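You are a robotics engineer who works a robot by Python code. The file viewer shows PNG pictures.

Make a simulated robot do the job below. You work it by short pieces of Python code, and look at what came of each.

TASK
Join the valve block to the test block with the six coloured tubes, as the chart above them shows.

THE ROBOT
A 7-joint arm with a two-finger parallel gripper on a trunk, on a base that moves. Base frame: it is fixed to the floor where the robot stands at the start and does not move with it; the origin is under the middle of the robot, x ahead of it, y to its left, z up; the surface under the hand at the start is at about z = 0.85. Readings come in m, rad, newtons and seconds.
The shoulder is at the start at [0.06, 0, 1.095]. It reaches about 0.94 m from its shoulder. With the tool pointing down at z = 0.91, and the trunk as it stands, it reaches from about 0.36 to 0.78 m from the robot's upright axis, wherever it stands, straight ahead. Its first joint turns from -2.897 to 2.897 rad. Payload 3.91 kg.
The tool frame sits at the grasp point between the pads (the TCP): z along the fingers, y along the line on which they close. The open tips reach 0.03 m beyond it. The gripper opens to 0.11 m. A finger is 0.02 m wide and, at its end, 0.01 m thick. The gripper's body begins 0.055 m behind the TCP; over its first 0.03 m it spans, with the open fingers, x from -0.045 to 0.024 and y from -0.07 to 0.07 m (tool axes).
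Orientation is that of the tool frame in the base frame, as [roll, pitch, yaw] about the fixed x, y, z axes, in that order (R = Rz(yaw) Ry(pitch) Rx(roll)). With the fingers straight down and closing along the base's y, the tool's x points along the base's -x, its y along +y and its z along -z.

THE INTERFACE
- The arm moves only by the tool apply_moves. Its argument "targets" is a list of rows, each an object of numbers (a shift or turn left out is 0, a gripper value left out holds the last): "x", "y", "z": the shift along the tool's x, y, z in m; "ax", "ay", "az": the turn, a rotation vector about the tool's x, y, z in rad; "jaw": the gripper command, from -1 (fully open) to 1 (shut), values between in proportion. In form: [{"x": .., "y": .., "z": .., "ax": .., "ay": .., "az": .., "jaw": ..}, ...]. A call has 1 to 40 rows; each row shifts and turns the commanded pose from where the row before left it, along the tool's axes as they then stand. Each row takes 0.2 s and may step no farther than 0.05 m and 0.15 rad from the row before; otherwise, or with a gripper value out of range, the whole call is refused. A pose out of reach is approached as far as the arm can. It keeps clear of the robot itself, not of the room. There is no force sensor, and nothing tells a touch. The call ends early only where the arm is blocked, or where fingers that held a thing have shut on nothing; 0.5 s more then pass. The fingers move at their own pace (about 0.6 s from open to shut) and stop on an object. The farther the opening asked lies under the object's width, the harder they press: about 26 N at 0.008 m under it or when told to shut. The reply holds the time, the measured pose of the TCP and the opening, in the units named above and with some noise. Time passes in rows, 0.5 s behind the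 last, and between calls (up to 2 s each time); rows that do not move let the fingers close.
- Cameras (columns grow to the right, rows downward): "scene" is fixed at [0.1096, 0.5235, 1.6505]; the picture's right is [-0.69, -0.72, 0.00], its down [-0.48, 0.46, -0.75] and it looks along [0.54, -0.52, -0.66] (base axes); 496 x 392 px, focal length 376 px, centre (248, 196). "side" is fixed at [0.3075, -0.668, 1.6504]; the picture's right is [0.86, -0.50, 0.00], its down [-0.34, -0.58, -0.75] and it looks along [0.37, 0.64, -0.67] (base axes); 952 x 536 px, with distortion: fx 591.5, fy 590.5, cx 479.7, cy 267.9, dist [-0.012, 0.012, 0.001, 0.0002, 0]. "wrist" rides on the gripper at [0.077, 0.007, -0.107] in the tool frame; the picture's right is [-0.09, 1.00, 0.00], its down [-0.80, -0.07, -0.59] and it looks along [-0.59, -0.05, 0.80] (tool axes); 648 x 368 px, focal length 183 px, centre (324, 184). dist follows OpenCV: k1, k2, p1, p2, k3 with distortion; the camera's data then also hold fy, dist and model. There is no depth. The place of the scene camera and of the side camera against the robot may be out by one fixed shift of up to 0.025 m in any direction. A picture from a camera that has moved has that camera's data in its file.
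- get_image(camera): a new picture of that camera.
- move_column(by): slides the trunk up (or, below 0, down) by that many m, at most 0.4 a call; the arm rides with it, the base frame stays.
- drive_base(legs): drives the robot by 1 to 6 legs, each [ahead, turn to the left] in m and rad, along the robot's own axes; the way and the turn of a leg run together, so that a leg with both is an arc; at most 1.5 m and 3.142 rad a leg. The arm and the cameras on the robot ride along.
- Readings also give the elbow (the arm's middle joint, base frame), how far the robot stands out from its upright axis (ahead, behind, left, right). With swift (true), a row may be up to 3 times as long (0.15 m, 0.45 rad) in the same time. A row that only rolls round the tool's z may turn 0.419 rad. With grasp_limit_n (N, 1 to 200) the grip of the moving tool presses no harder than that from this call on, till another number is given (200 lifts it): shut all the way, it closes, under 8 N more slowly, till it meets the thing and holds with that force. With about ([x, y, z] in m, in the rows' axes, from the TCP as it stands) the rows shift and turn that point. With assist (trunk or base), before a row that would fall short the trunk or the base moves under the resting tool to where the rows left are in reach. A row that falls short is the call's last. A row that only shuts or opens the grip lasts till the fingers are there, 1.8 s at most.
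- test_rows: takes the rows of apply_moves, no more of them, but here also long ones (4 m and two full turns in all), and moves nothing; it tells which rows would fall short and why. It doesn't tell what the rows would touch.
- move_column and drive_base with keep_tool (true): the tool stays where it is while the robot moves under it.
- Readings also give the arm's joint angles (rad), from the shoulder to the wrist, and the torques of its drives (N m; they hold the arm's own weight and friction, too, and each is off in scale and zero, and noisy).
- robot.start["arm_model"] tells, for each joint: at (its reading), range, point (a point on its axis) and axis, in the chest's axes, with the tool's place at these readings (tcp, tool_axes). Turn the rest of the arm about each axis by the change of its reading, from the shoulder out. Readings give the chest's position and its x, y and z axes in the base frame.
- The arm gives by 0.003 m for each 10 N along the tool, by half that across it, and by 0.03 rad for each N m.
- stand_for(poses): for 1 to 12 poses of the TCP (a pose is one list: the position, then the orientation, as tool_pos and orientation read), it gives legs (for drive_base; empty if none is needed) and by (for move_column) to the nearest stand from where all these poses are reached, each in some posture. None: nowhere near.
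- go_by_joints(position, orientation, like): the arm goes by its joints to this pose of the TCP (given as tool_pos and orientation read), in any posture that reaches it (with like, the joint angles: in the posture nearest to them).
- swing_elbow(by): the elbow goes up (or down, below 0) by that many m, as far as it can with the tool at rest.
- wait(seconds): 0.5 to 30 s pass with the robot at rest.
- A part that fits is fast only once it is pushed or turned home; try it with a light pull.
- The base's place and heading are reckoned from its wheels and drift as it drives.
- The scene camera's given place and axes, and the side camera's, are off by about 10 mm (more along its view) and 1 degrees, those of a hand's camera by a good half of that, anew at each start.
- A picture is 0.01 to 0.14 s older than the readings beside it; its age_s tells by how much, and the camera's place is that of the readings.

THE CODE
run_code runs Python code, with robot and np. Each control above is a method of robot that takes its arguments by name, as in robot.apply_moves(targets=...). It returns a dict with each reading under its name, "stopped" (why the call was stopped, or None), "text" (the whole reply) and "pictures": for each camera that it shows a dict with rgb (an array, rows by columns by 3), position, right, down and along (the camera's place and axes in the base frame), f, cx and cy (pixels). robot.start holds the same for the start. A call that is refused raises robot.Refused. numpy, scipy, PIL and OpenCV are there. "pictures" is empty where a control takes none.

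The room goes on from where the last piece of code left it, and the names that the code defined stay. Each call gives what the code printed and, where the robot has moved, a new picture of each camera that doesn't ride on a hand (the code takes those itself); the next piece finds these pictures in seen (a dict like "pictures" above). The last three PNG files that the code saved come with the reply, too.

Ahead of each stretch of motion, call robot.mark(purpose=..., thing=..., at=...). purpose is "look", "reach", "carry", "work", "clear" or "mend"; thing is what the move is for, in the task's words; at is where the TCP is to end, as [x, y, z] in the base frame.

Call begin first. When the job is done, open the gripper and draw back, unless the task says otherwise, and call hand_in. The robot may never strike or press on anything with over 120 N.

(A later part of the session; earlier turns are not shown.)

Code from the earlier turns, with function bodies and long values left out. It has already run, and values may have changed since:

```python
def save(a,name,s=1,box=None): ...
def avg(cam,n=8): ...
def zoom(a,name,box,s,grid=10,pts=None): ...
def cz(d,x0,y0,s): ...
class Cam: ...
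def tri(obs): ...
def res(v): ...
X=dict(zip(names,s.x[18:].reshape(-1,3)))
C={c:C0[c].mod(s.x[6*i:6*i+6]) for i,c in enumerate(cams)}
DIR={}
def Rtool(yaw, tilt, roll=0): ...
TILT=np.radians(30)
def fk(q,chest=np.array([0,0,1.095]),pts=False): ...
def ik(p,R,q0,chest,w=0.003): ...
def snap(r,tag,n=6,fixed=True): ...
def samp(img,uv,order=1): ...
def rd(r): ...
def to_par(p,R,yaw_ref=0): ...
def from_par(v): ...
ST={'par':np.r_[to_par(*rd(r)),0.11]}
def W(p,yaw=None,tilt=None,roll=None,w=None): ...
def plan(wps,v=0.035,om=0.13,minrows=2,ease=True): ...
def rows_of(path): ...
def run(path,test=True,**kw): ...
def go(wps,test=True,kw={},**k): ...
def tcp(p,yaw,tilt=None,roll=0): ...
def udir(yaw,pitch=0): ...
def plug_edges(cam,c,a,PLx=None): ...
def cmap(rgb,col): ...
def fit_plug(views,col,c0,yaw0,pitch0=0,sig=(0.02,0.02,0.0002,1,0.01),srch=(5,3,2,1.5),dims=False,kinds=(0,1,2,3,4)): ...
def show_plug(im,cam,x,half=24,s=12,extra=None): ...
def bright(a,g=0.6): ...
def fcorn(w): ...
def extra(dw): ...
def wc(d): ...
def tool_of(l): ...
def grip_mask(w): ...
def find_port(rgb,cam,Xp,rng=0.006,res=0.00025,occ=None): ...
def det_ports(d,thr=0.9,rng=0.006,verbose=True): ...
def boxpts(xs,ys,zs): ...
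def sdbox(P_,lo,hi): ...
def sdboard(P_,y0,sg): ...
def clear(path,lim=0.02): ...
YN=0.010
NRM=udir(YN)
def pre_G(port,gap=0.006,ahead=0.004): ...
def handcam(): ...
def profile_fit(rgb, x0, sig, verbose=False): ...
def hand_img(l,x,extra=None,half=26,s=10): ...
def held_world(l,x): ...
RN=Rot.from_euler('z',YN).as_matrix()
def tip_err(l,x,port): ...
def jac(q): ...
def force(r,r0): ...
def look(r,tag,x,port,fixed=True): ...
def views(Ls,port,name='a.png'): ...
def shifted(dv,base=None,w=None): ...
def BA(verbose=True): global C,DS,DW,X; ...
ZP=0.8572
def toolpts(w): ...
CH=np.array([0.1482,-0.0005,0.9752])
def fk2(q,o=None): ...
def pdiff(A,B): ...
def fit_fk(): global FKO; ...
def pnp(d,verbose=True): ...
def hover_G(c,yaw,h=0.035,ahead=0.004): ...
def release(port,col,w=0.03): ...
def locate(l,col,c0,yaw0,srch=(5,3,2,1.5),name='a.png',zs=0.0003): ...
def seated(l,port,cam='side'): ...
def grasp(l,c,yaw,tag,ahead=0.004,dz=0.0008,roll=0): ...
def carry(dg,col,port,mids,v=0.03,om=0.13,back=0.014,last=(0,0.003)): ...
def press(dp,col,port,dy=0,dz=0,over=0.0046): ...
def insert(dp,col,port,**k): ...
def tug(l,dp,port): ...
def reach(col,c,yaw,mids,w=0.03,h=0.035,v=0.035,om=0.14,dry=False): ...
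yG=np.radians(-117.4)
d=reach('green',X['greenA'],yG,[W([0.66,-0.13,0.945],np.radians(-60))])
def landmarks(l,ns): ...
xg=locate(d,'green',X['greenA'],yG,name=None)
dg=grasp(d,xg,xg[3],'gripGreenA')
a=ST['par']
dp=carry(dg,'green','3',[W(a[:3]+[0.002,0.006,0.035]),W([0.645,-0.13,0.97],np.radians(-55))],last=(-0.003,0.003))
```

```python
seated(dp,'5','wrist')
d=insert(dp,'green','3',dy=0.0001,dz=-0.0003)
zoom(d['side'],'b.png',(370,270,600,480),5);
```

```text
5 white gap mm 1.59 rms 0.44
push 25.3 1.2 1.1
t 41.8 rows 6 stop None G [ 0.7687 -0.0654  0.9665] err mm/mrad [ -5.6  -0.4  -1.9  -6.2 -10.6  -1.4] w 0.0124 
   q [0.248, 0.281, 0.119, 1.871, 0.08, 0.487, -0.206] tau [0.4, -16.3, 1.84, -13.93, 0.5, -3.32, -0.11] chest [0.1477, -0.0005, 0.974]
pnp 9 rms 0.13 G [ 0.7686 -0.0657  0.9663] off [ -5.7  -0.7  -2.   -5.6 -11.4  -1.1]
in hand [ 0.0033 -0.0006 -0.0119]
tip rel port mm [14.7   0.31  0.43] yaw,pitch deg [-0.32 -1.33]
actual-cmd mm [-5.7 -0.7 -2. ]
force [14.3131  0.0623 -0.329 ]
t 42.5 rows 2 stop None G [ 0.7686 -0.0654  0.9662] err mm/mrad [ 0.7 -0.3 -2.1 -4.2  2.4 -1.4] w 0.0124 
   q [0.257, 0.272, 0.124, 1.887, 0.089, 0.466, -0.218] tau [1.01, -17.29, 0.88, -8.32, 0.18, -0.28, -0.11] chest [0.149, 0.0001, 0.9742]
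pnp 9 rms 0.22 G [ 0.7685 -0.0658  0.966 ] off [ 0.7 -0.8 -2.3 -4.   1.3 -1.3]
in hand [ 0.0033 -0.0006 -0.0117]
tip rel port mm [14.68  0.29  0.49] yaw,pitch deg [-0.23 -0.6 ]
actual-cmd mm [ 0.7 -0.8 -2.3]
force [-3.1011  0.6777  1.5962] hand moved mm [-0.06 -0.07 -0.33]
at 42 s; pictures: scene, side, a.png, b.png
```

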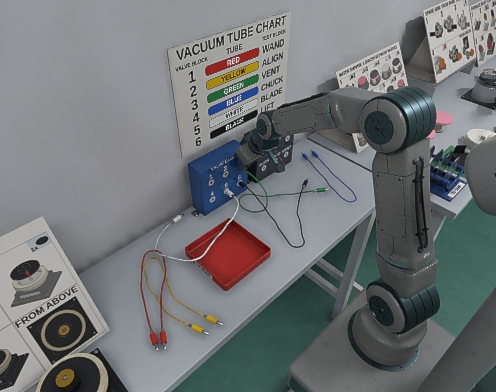

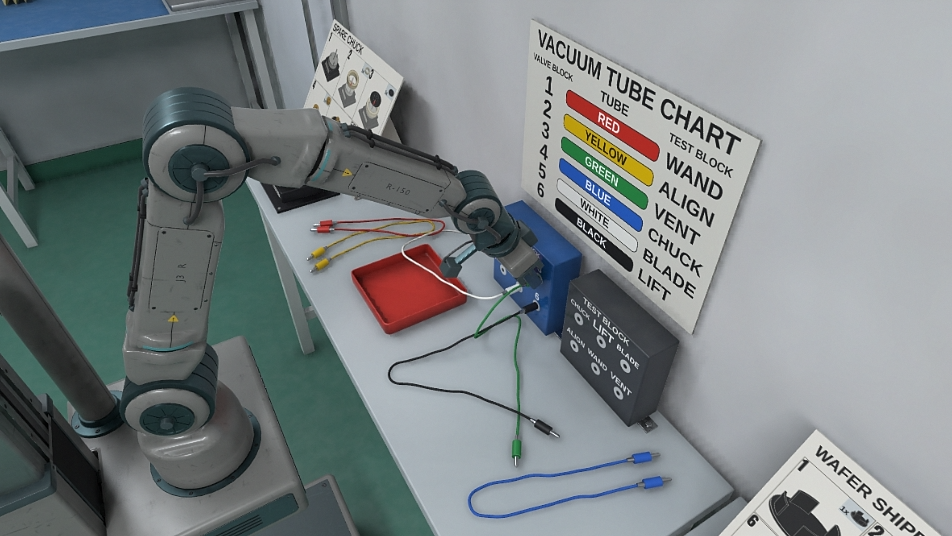

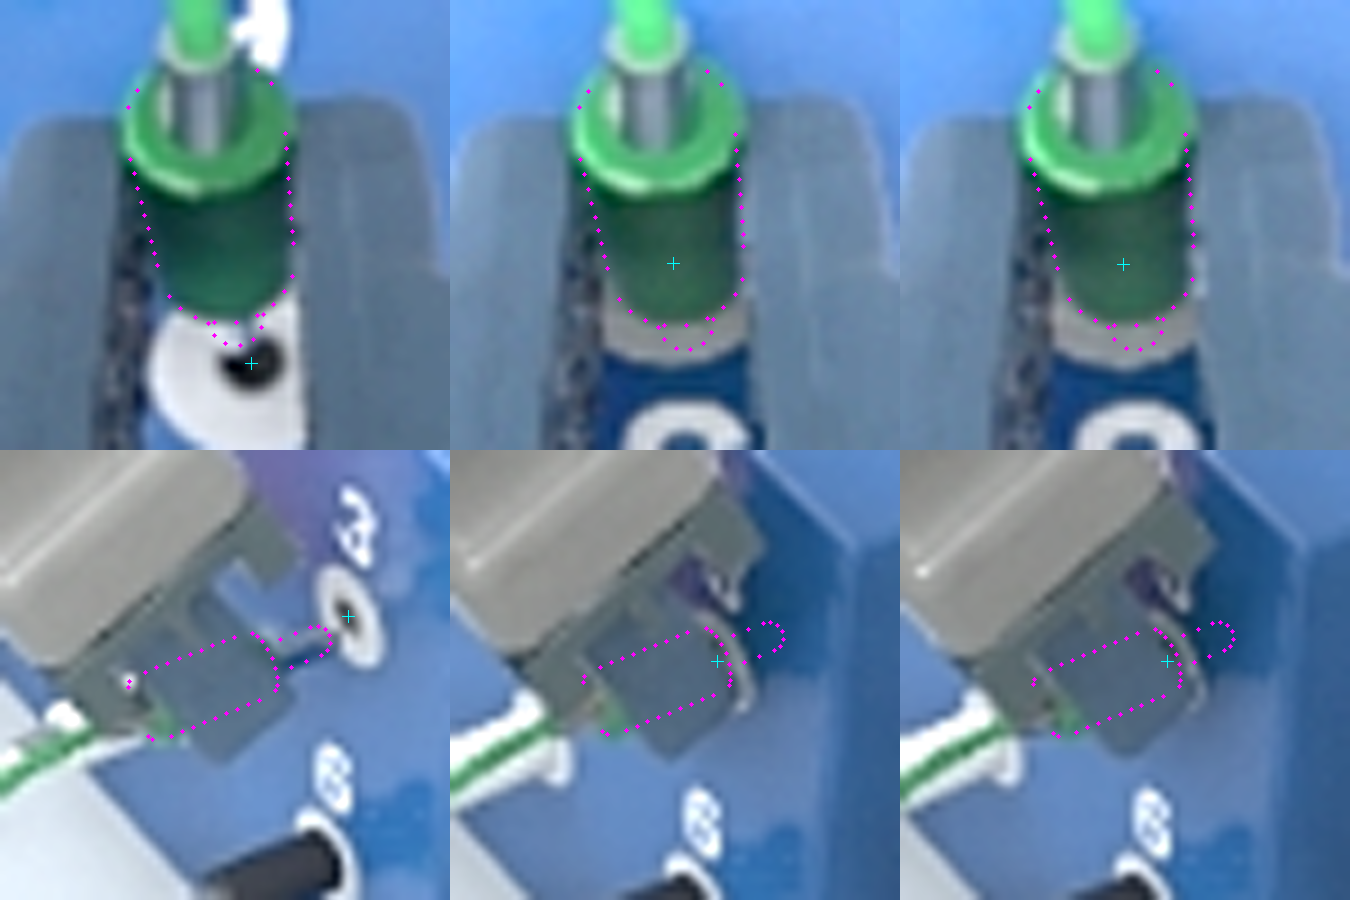

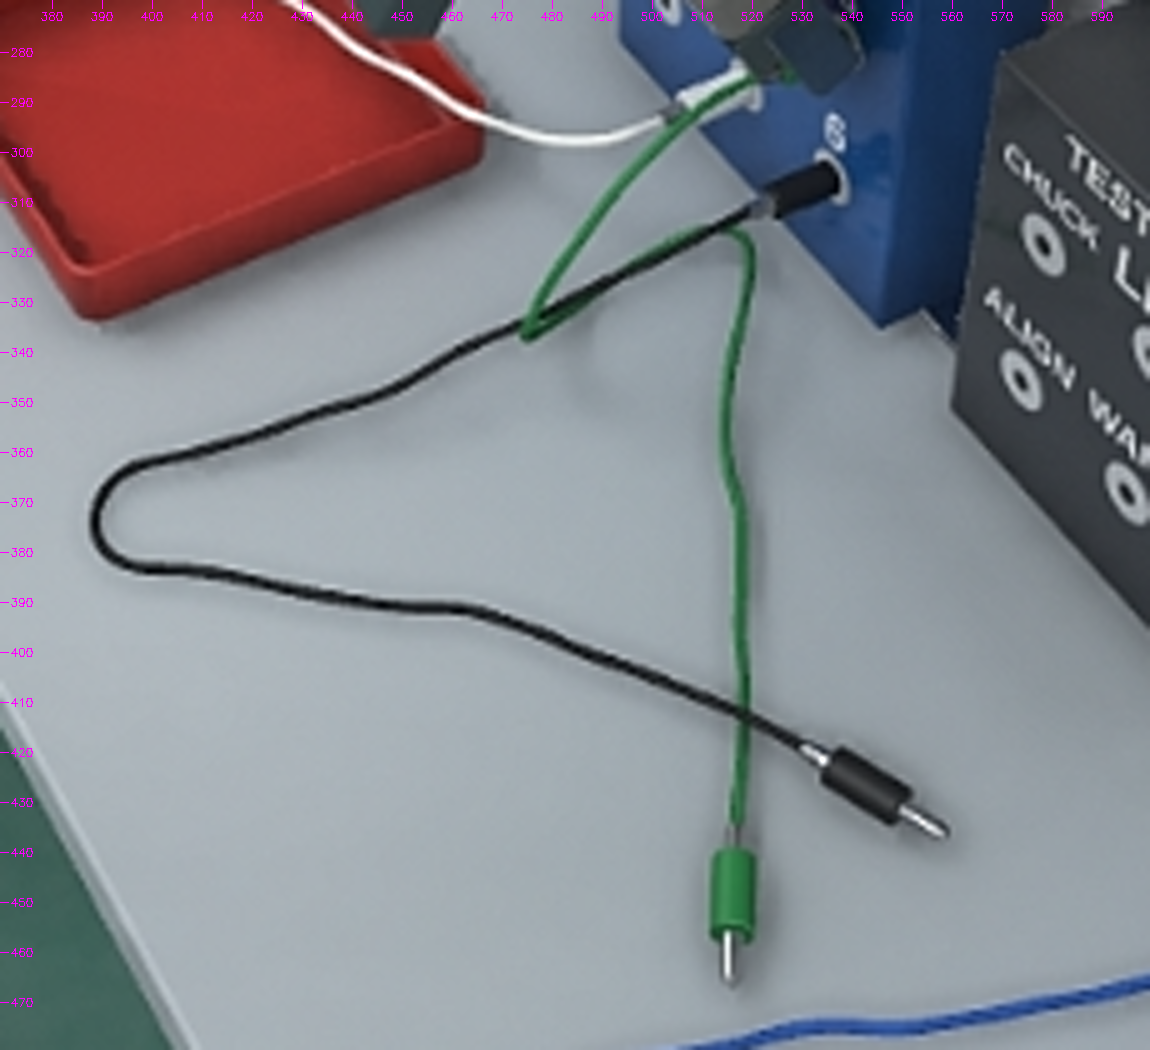

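```python
def fixed_now(n=6):
    return {'side':avg('side',n),'scene':avg('scene',n)}
def find_fixed(F,col,uv,uvtip,cam='scene',cams=('scene','side')):
    c=C[cam].hit(uv,ZP);t=C[cam].hit(uvtip,ZP);y=np.arctan2(*(t-c)[1::-1])
    x,e=fit_plug([(F[k]['rgb'],C[k]) for k in cams],col,c,y,sig=(.004,.004,.0003,.1,.005),srch=(2,1.5,1),kinds=(0,1,2));print(col,x[:3],round(np.degrees(x[3]),1),round(np.degrees(y),1),round(e,2));return x
F=fixed_now()
z7=lambda p:np.array(p)/7+[110,180]
xyA=find_fixed(F,'yellow',z7((714,976)),z7((797,1012)));xyB=find_fixed(F,'yellow',z7((610,1041)),z7((693,1077)))
xr1=find_fixed(F,'red',z7((375,1102)),z7((385,1188)));xr2=find_fixed(F,'red',z7((307,1112)),z7((334,1196)))
xwB=find_fixed(F,'white',z7((469,268)),z7((520,237)),cams=('scene',))
zoom(F['side'],'a.png',(295,195,475,305),8)
yY=xyA[3]%(2*np.pi)
path=reach('yellow',xyA,yY,[W([0.66,0.06,1.0],np.radians(60)),W([0.56,0.22,0.96],np.radians(150))],dry=True);print(len(path))
```

```text
yellow [0.5028 0.282  0.8569] -159.8 -158.1 0.28
yellow [0.508  0.3205 0.8565] -158.8 -157.4 0.26
red [0.5442 0.39   0.8567] 152.8 151.9 0.24
red [0.5558 0.4071 0.8569] 162.2 162.6 0.28
white [0.8285 0.1494 0.8572] -83.5 -89.4 0.17
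clear mm {'finger-valve': 3.5}
every row is in reach
28
at 42 s; pictures: scene, side, a.png
```

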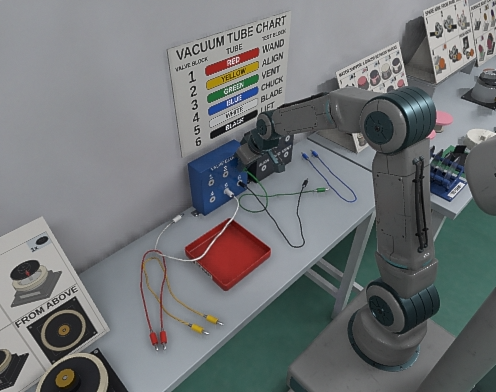

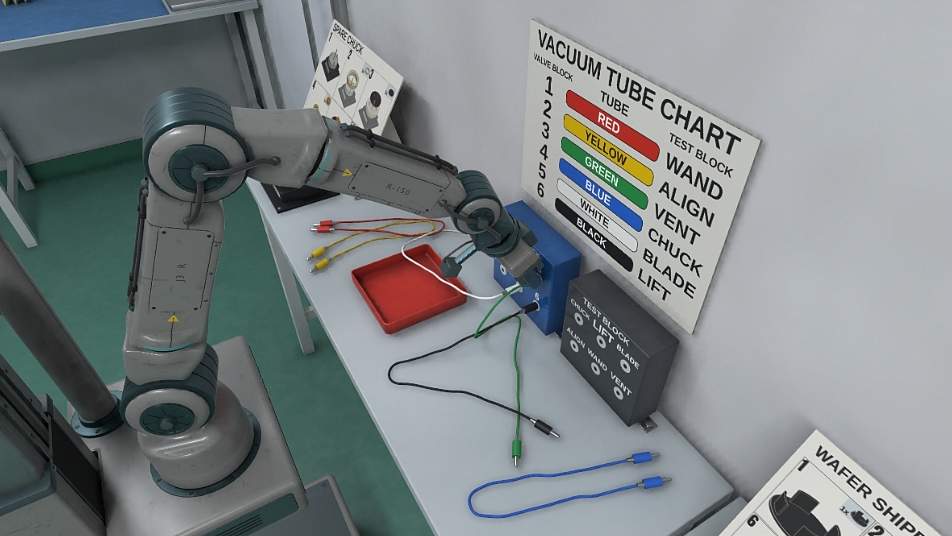

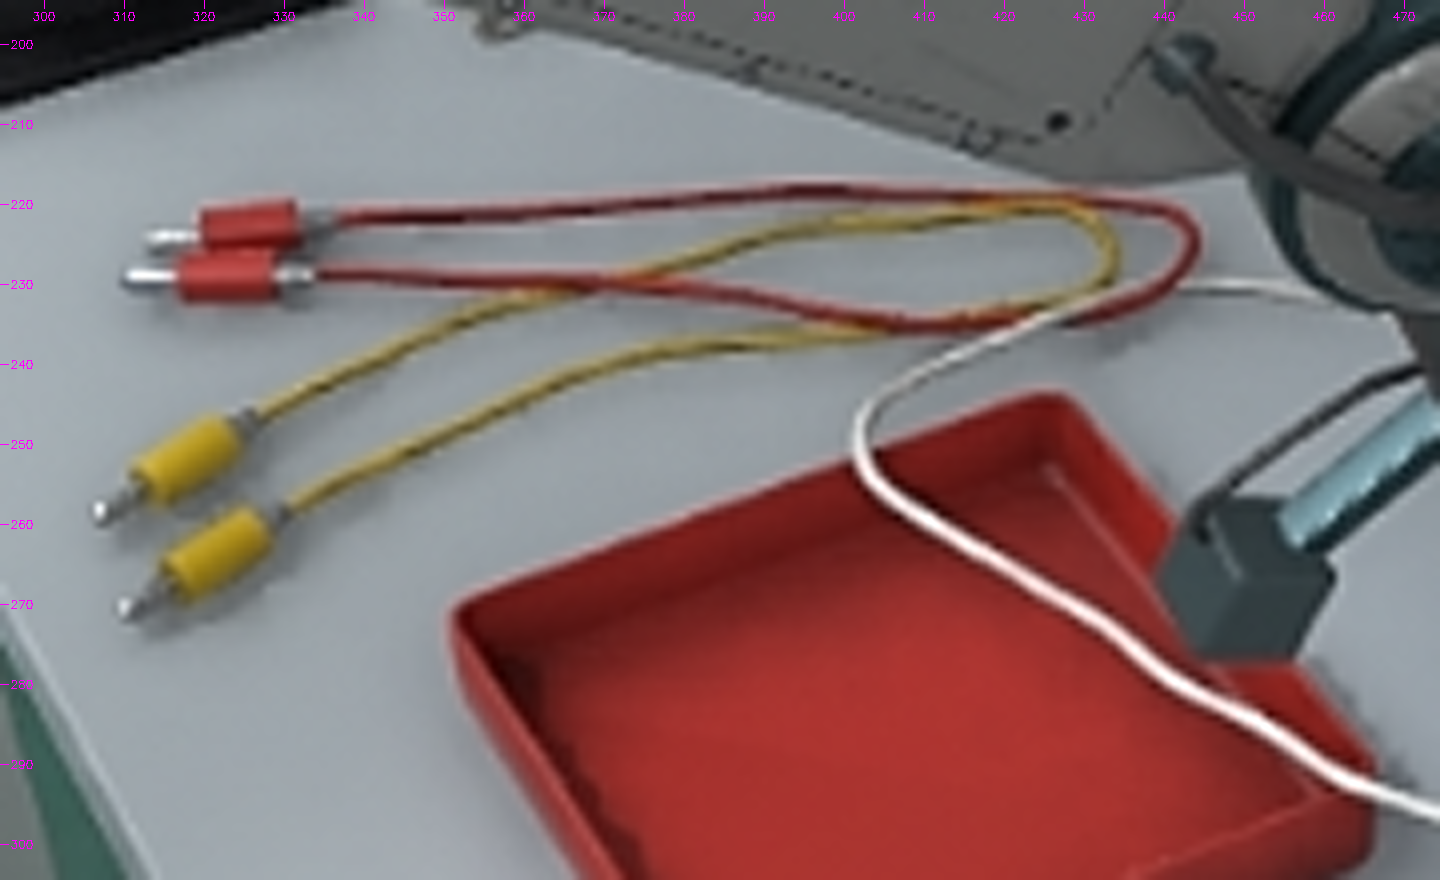

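```python
for yy in (-160,-150,-142,-135):
    path=reach('yellow',xyA,np.radians(yy),[W([0.66,0.06,1.0],np.radians(-50)),W([0.55,0.22,0.95],np.radians(-120))],dry=True)
for yy in (-160,-150,-140):
    p,R=from_par(np.r_[xyA[:3],np.radians(yy),TILT,0])
    q,e=ik(p,R,np.array([-0.6,0.55,0.0,1.8,0,1.3,2.9]),CH,0.001);print(yy,np.round(q,2),e,fk(q,CH,True)[3])
```

```text
clear mm {'finger-valve': 3.5}
every row is in reach
clear mm {'finger-valve': 3.5}
every row is in reach
clear mm {'finger-valve': 3.5}
every row is in reach
clear mm {'finger-valve': 3.5}
every row is in reach
-160 [-1.26  0.72 -0.82  1.77  0.55  1.45  2.99] 1.2961737386179144e-05 [0.3171 0.2492 1.2428]
-150 [-1.16  0.66 -0.62  1.76  0.38  1.4   2.99] 1.0309912187758687e-05 [0.3309 0.227  1.2563]
-140 [-1.05  0.62 -0.41  1.75  0.21  1.36  2.99] 7.506632497817685e-06 [0.3447 0.2072 1.2651]
at 42 s; pictures: scene, side
```

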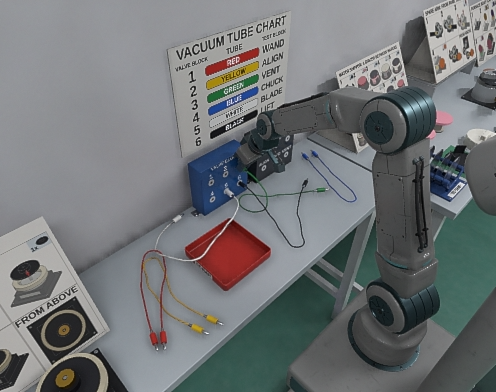

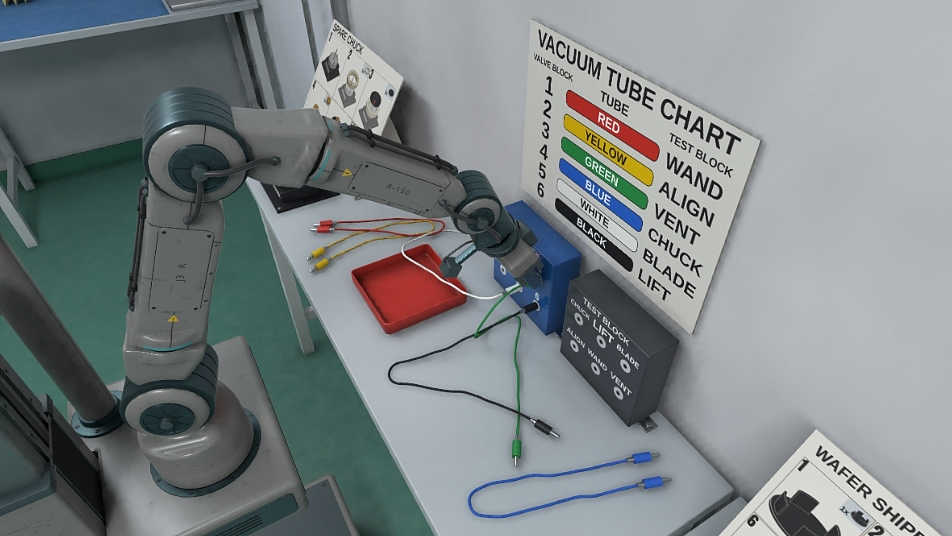

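```python
yY=np.radians(-157);mids=[W([0.66,0.06,1.0],np.radians(-50)),W([0.55,0.22,0.95],np.radians(-120))]
a=ST['par'];pt=plan([W(a[:3]+[-0.017,0,0.025])]+mids+[W(hover_G(xyA,yY),yY),W(hover_G(xyA,yY,0),np.radians(-160))],om=0.14);print(len(pt),robot.test_rows(targets=rows_of(pt))['text'])
release('3','green')
d=reach('yellow',xyA,yY,mids)
xy=locate(d,'yellow',xyA,xyA[3])
```

```text
24 every row is in reach
t 43.0 rows 1 stop None G [ 0.7661 -0.0662  0.9661] err mm/mrad [-1.7 -1.1 -2.2 -4.2  4.4 -1.4] w 0.0306 
   q [0.258, 0.269, 0.124, 1.89, 0.091, 0.463, -0.218] tau [0.4, -16.25, 0.05, -9.61, -0.08, -0.61, -0.07] chest [0.1486, 0.0001, 0.9743]
clear mm {'finger-valve': 3.4, 'finger-plug3': 7.4}
t 48.1 rows 23 stop None G [0.5062 0.2842 0.8925] err mm/mrad [-0.3  0.7 -2.7 -2.2  1.4 -3.1] w 0.0306 
   q [-1.255, 0.66, -0.803, 1.733, 0.48, 1.508, 3.009] tau [1.13, -19.56, -5.14, -6.33, -0.28, 0.69, -0.12] chest [0.1498, 0.0004, 0.9761]
pnp 0 rms - G [0.5062 0.2844 0.8923] off [-0.2  0.9 -2.9 -0.9 -0.5 -2.7]
yellow [0.5013 0.2813 0.857 ] yaw -159.4 rms 0.33
at 48 s; pictures: scene, side, b.png, a.png
```

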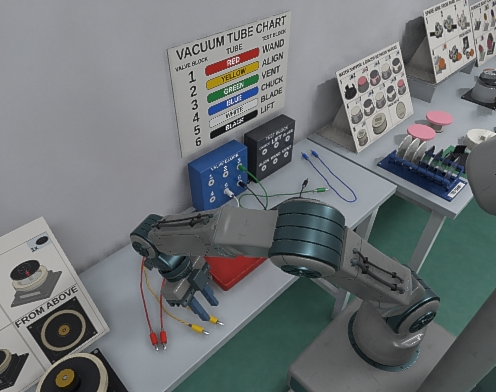

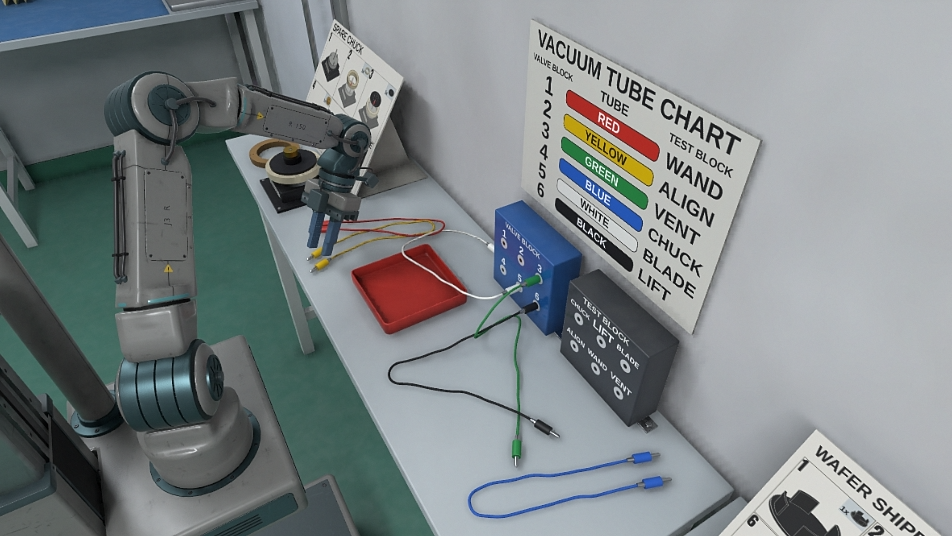

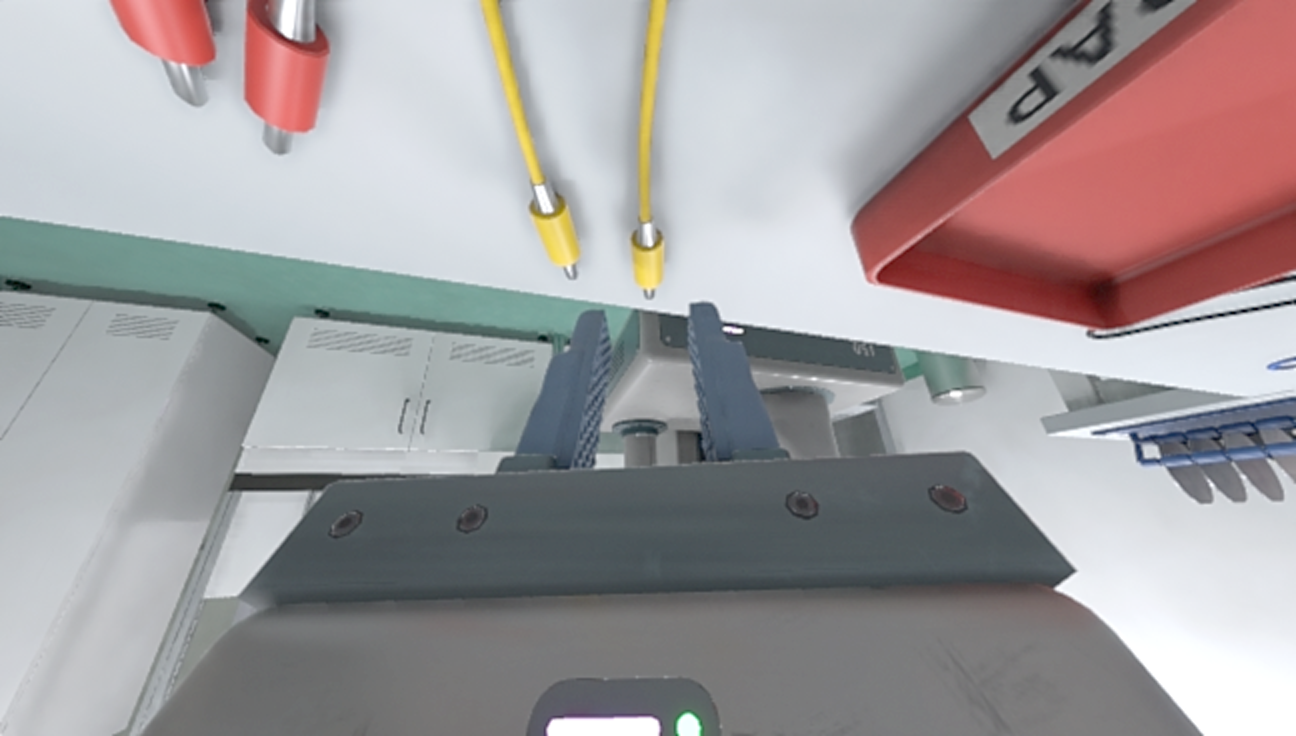

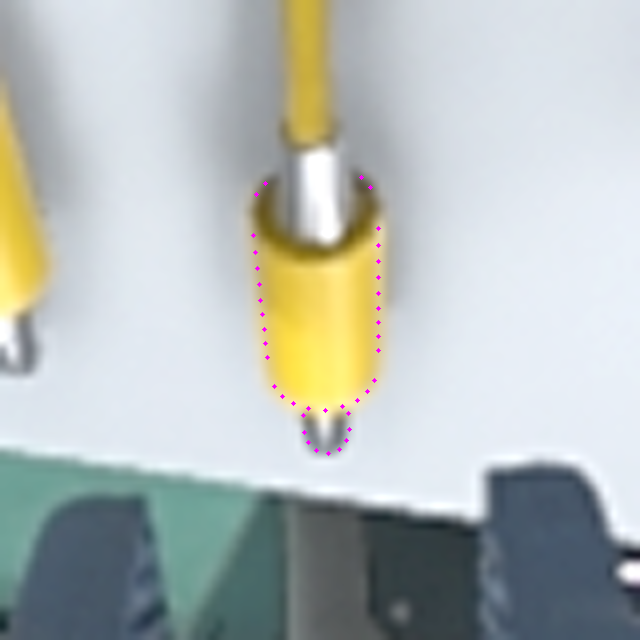

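```python
OFFZ=-0.0026
def look(r,tag,x,port,fixed=True):
    l=snap(r,tag,fixed=fixed);det_ports(l,verbose=False);l['obs'].pop(port,None);pnp(l)
    l['x']=profile_fit(l['wrist']['rgb'],x,[.001,.0003,.015]);print('in hand',l['x']);l['t'],l['a']=tip_err(l,l['x'],port)
    l['lag']=RN.T@(to_par(*tool_of(l))[:3]-ST['par'][:3])
    return l
dg=grasp(d,(xy[:2]+xyA[:2])/2,yY,'gripYellowA',ahead=0.0045)
assert 0.0115<dg['r']['width']<0.0138
a=ST['par']
dp=carry(dg,'yellow','2',[W(a[:3]+[0.001,-0.005,0.035],np.radians(-153)),W([0.535,0.18,0.94],np.radians(-115)),W([0.64,0.035,0.972],np.radians(-50))],last=(0.003,0.003),om=0.14)
```

```text
clear mm {'finger-table': 3.8}
t 49.6 rows 6 stop None G [0.5052 0.2824 0.8617] err mm/mrad [-1.2 -0.2  0.4  1.3  2.4 -2.2] w 0.0128 
   q [-1.318, 0.764, -0.911, 1.761, 0.579, 1.492, 2.908] tau [0.9, -19.85, -6.65, -6.1, -0.25, 0.7, -0.09] chest [0.1492, -0.001, 0.975]
pnp 0 rms - G [0.5055 0.2825 0.8612] off [-0.9 -0.1 -0.1  0.9  0.9 -2.5]
prior [ 0.0035 -0.0006 -0.004 ] in hand [ 0.0043 -0.003  -0.0026]
clear mm {'finger-table': 3.8}
t 54.8 rows 23 stop None G [ 0.7467 -0.0113  0.9665] err mm/mrad [-0.6  0.1 -3.7  1.4  0.4  4.8] w 0.0128 
   q [-0.442, 0.243, -0.552, 1.969, 0.377, 0.466, -0.361] tau [0.49, -14.9, -2.21, -8.76, -0.05, -0.79, -0.07] chest [0.1492, -0.0012, 0.975]
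pnp 8 rms 0.15 G [ 0.7471 -0.0119  0.9661] off [-0.3 -0.5 -4.1  0.3 -1.1  5.7]
in hand [ 0.004  -0.0029 -0.0229]
tip rel port mm [-5.6  -0.44 -2.1 ] yaw,pitch deg [ 0.02 -1.37]
at 55 s; pictures: scene, side, b.png, a.png, c.png
```

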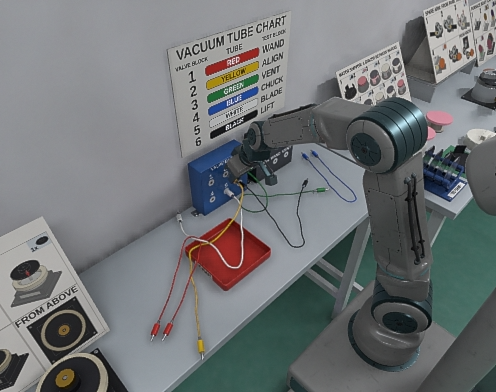

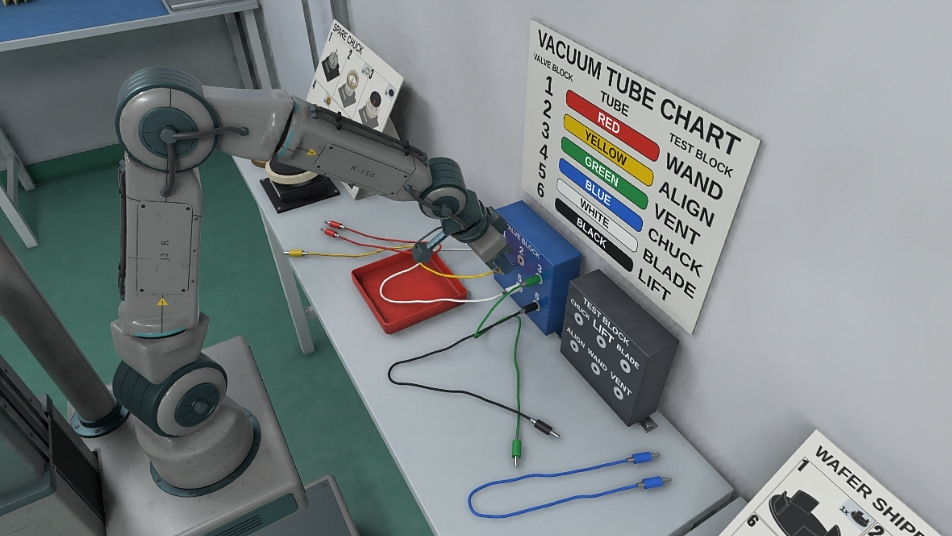

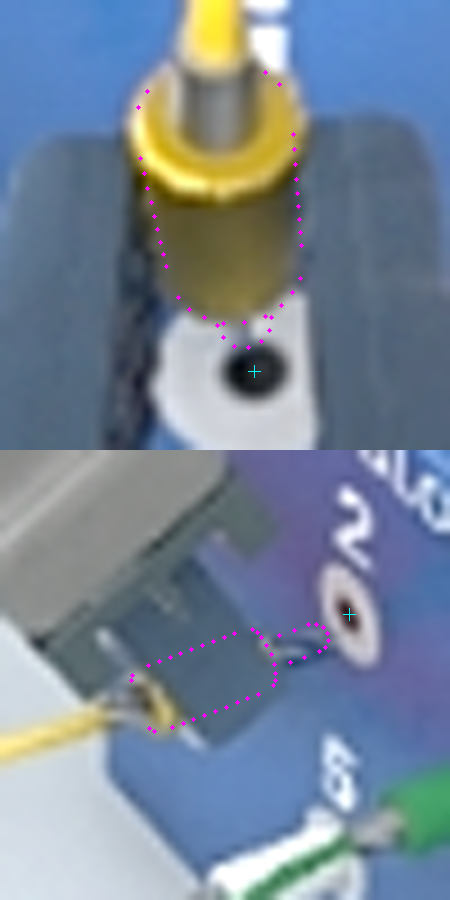

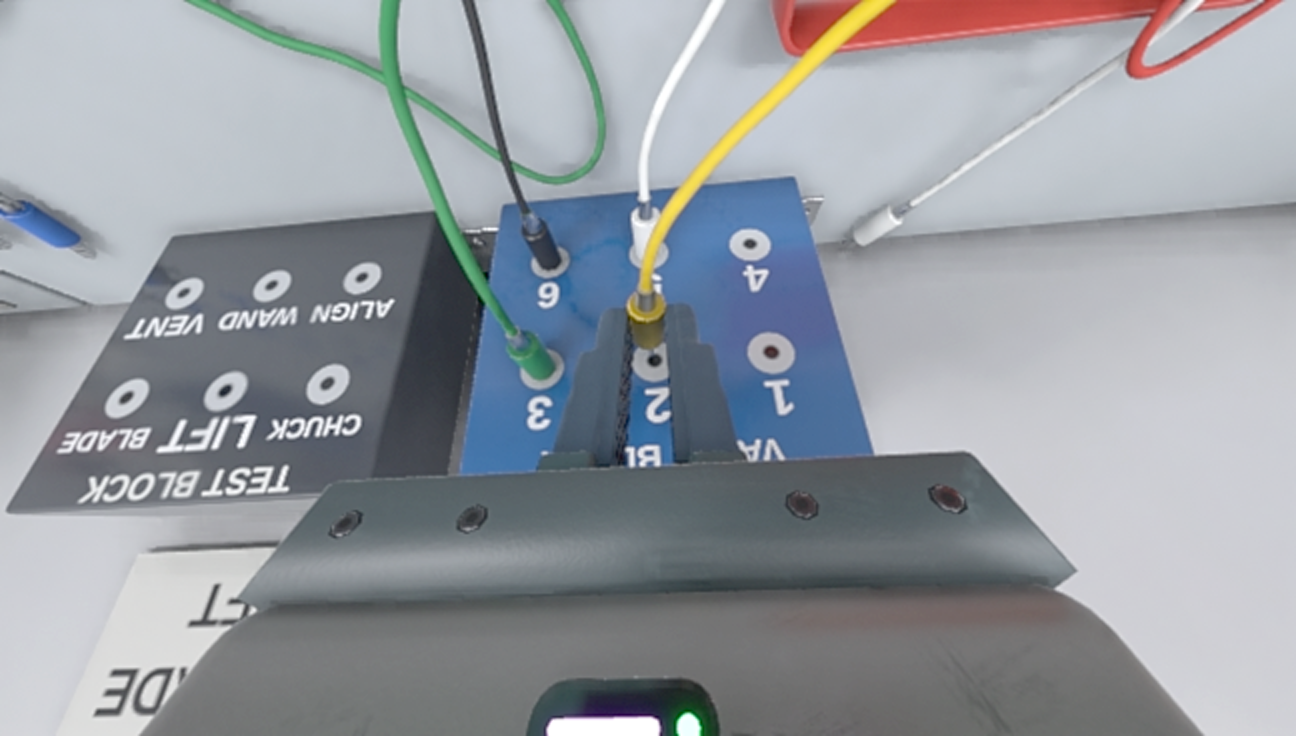

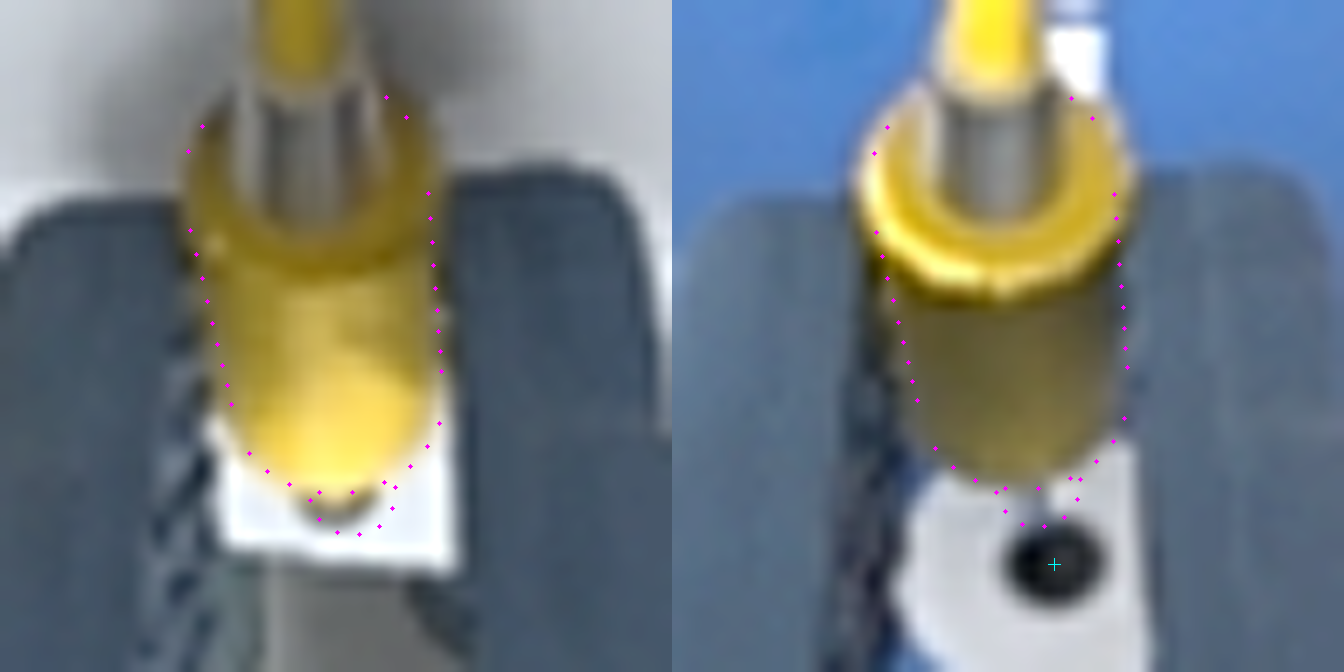

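```python
def start_in(dp,col,port,dy=0,dz=0,dyaw=0,dtilt=0,depth=0.006):
    blk='valve block port ' if port.isdigit() else 'test block port '
    robot.mark(purpose='work',thing=col+' tube into '+blk+port,at=tcp(X[port]-0.017*NRM,YN))
    t=dp['t'];b=ST['par'].copy();b[3]+=dyaw;b[4]+=dtilt
    r=run([shifted([s_,-t[1]+dy,-t[2]-0.0003+dz],b) for s_ in (max(0.001,-t[0]-0.004),-t[0],-t[0]+depth)])
    l=look(r,'st'+port,dp['x'],port);print('force',force(r,dp['r']));views([dp,l],port);return l
d=start_in(dp,'yellow','2',dy=0.0001,dz=0.0002,dyaw=0.024)
```

```text
t 56.0 rows 3 stop None G [ 0.7592 -0.0106  0.9685] err mm/mrad [ 0.2  0.2 -3.7  1.3 -1.6 -0.5] w 0.0128 
   q [-0.415, 0.267, -0.531, 1.925, 0.394, 0.49, -0.398] tau [0.68, -16.01, -1.77, -10.53, 0.37, -1.38, -0.15] chest [0.1491, -0.0012, 0.975]
pnp 8 rms 0.42 G [ 0.7586 -0.0104  0.9685] off [-0.3  0.3 -3.6  1.8 -2.6  1.2]
in hand [ 0.0042 -0.0027 -0.018 ]
tip rel port mm [6.17 1.74 0.68] yaw,pitch deg [ 1.48 -1.18]
force [2.3742 0.3365 2.1274]
at 56 s; pictures: scene, side, a.png
```

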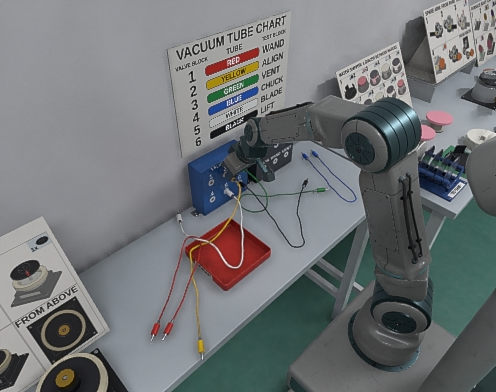

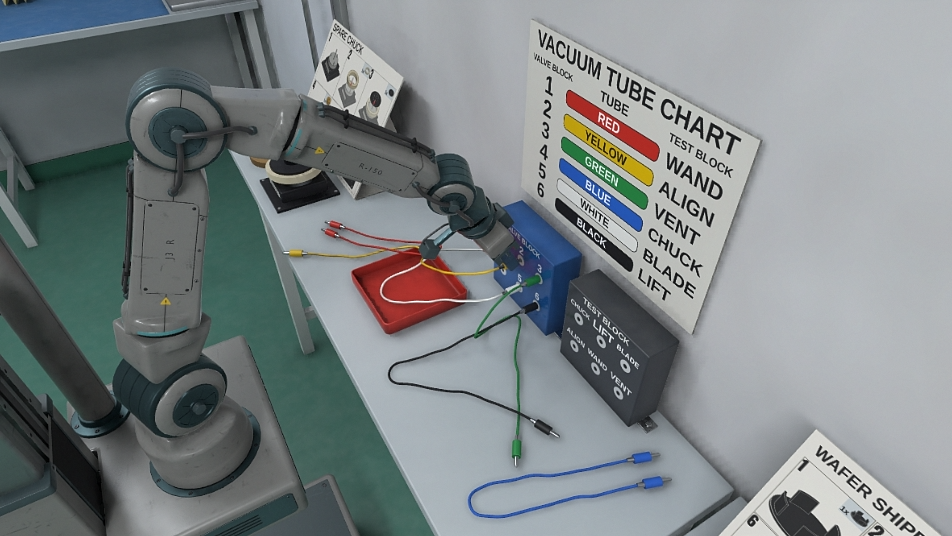

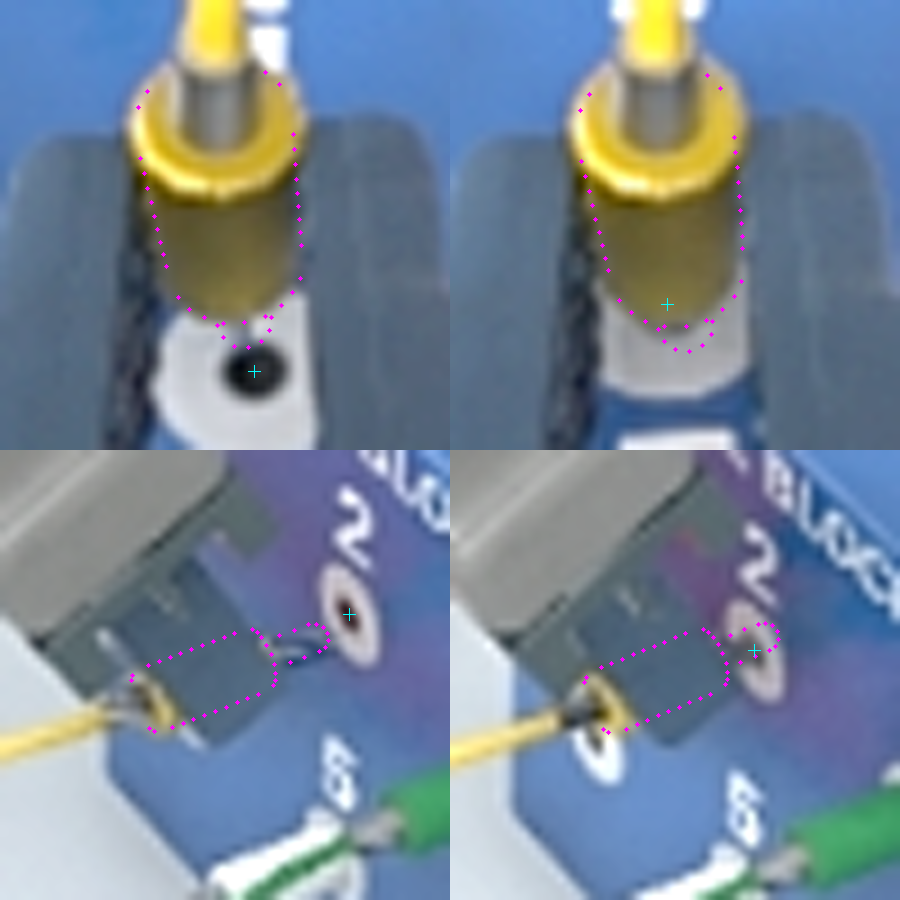

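```python
def finish(l,dp,port,dy=0,dz=0,over=0.0045):
    D=0.0151-l['t'][0]+over
    r=run([shifted([D*k,dy,dz]) for k in (.38,.72,1)]);m=look(r,'in'+port,l['x'],port);print('force',force(r,dp['r']));Ls=[l,m]
    if m['t'][0]>0.0140 and abs(m['x'][0]-dp['x'][0])<0.002: Ls.append(tug(m,dp,port))
    views(Ls,port);return Ls[-1]
d=finish(d,dp,'2',dy=-0.0004,dz=-0.0002)
F=fixed_now()
zoom(F['scene'],'b.png',(130,170,300,370),6);zoom(F['side'],'c.png',(275,205,505,335),7);
```

```text
t 57.0 rows 3 stop None G [ 0.767  -0.0115  0.9702] err mm/mrad [ -5.4  -0.5  -1.7   3.9 -16.6   2.3] w 0.0128 
   q [-0.4, 0.3, -0.524, 1.88, 0.403, 0.524, -0.401] tau [0.95, -16.52, -2.24, -16.38, 0.86, -4.43, -0.09] chest [0.1472, -0.001, 0.976]
pnp 8 rms 0.14 G [ 0.7678 -0.0111  0.9689] off [ -4.6  -0.1  -3.    3.5 -16.9   1.5]
in hand [ 0.004  -0.0026 -0.0107]
tip rel port mm [15.08  0.95  0.9 ] yaw,pitch deg [ 1.58 -1.59]
force [17.6959 -0.6326  2.9209]
t 57.7 rows 2 stop None G [ 0.7669 -0.0114  0.9699] err mm/mrad [ 1.1 -0.4 -2.1  2.3  0.4 -0.5] w 0.0128 
   q [-0.401, 0.286, -0.52, 1.901, 0.405, 0.496, -0.405] tau [1.08, -17.39, -2.11, -9.39, 0.14, -0.61, -0.11] chest [0.1493, -0.0006, 0.9742]
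pnp 8 rms 0.24 G [ 0.7677 -0.0111  0.9685] off [ 1.9 -0.  -3.5  2.6 -0.6 -0.5]
in hand [ 0.0036 -0.0026 -0.017 ]
tip rel port mm [14.59  0.96  0.86] yaw,pitch deg [ 1.52 -1.01]
force [-3.7372 -0.058   4.7938] hand moved mm [-0.08  0.05 -0.44]
at 58 s; pictures: scene, side, a.png, b.png, c.png
```

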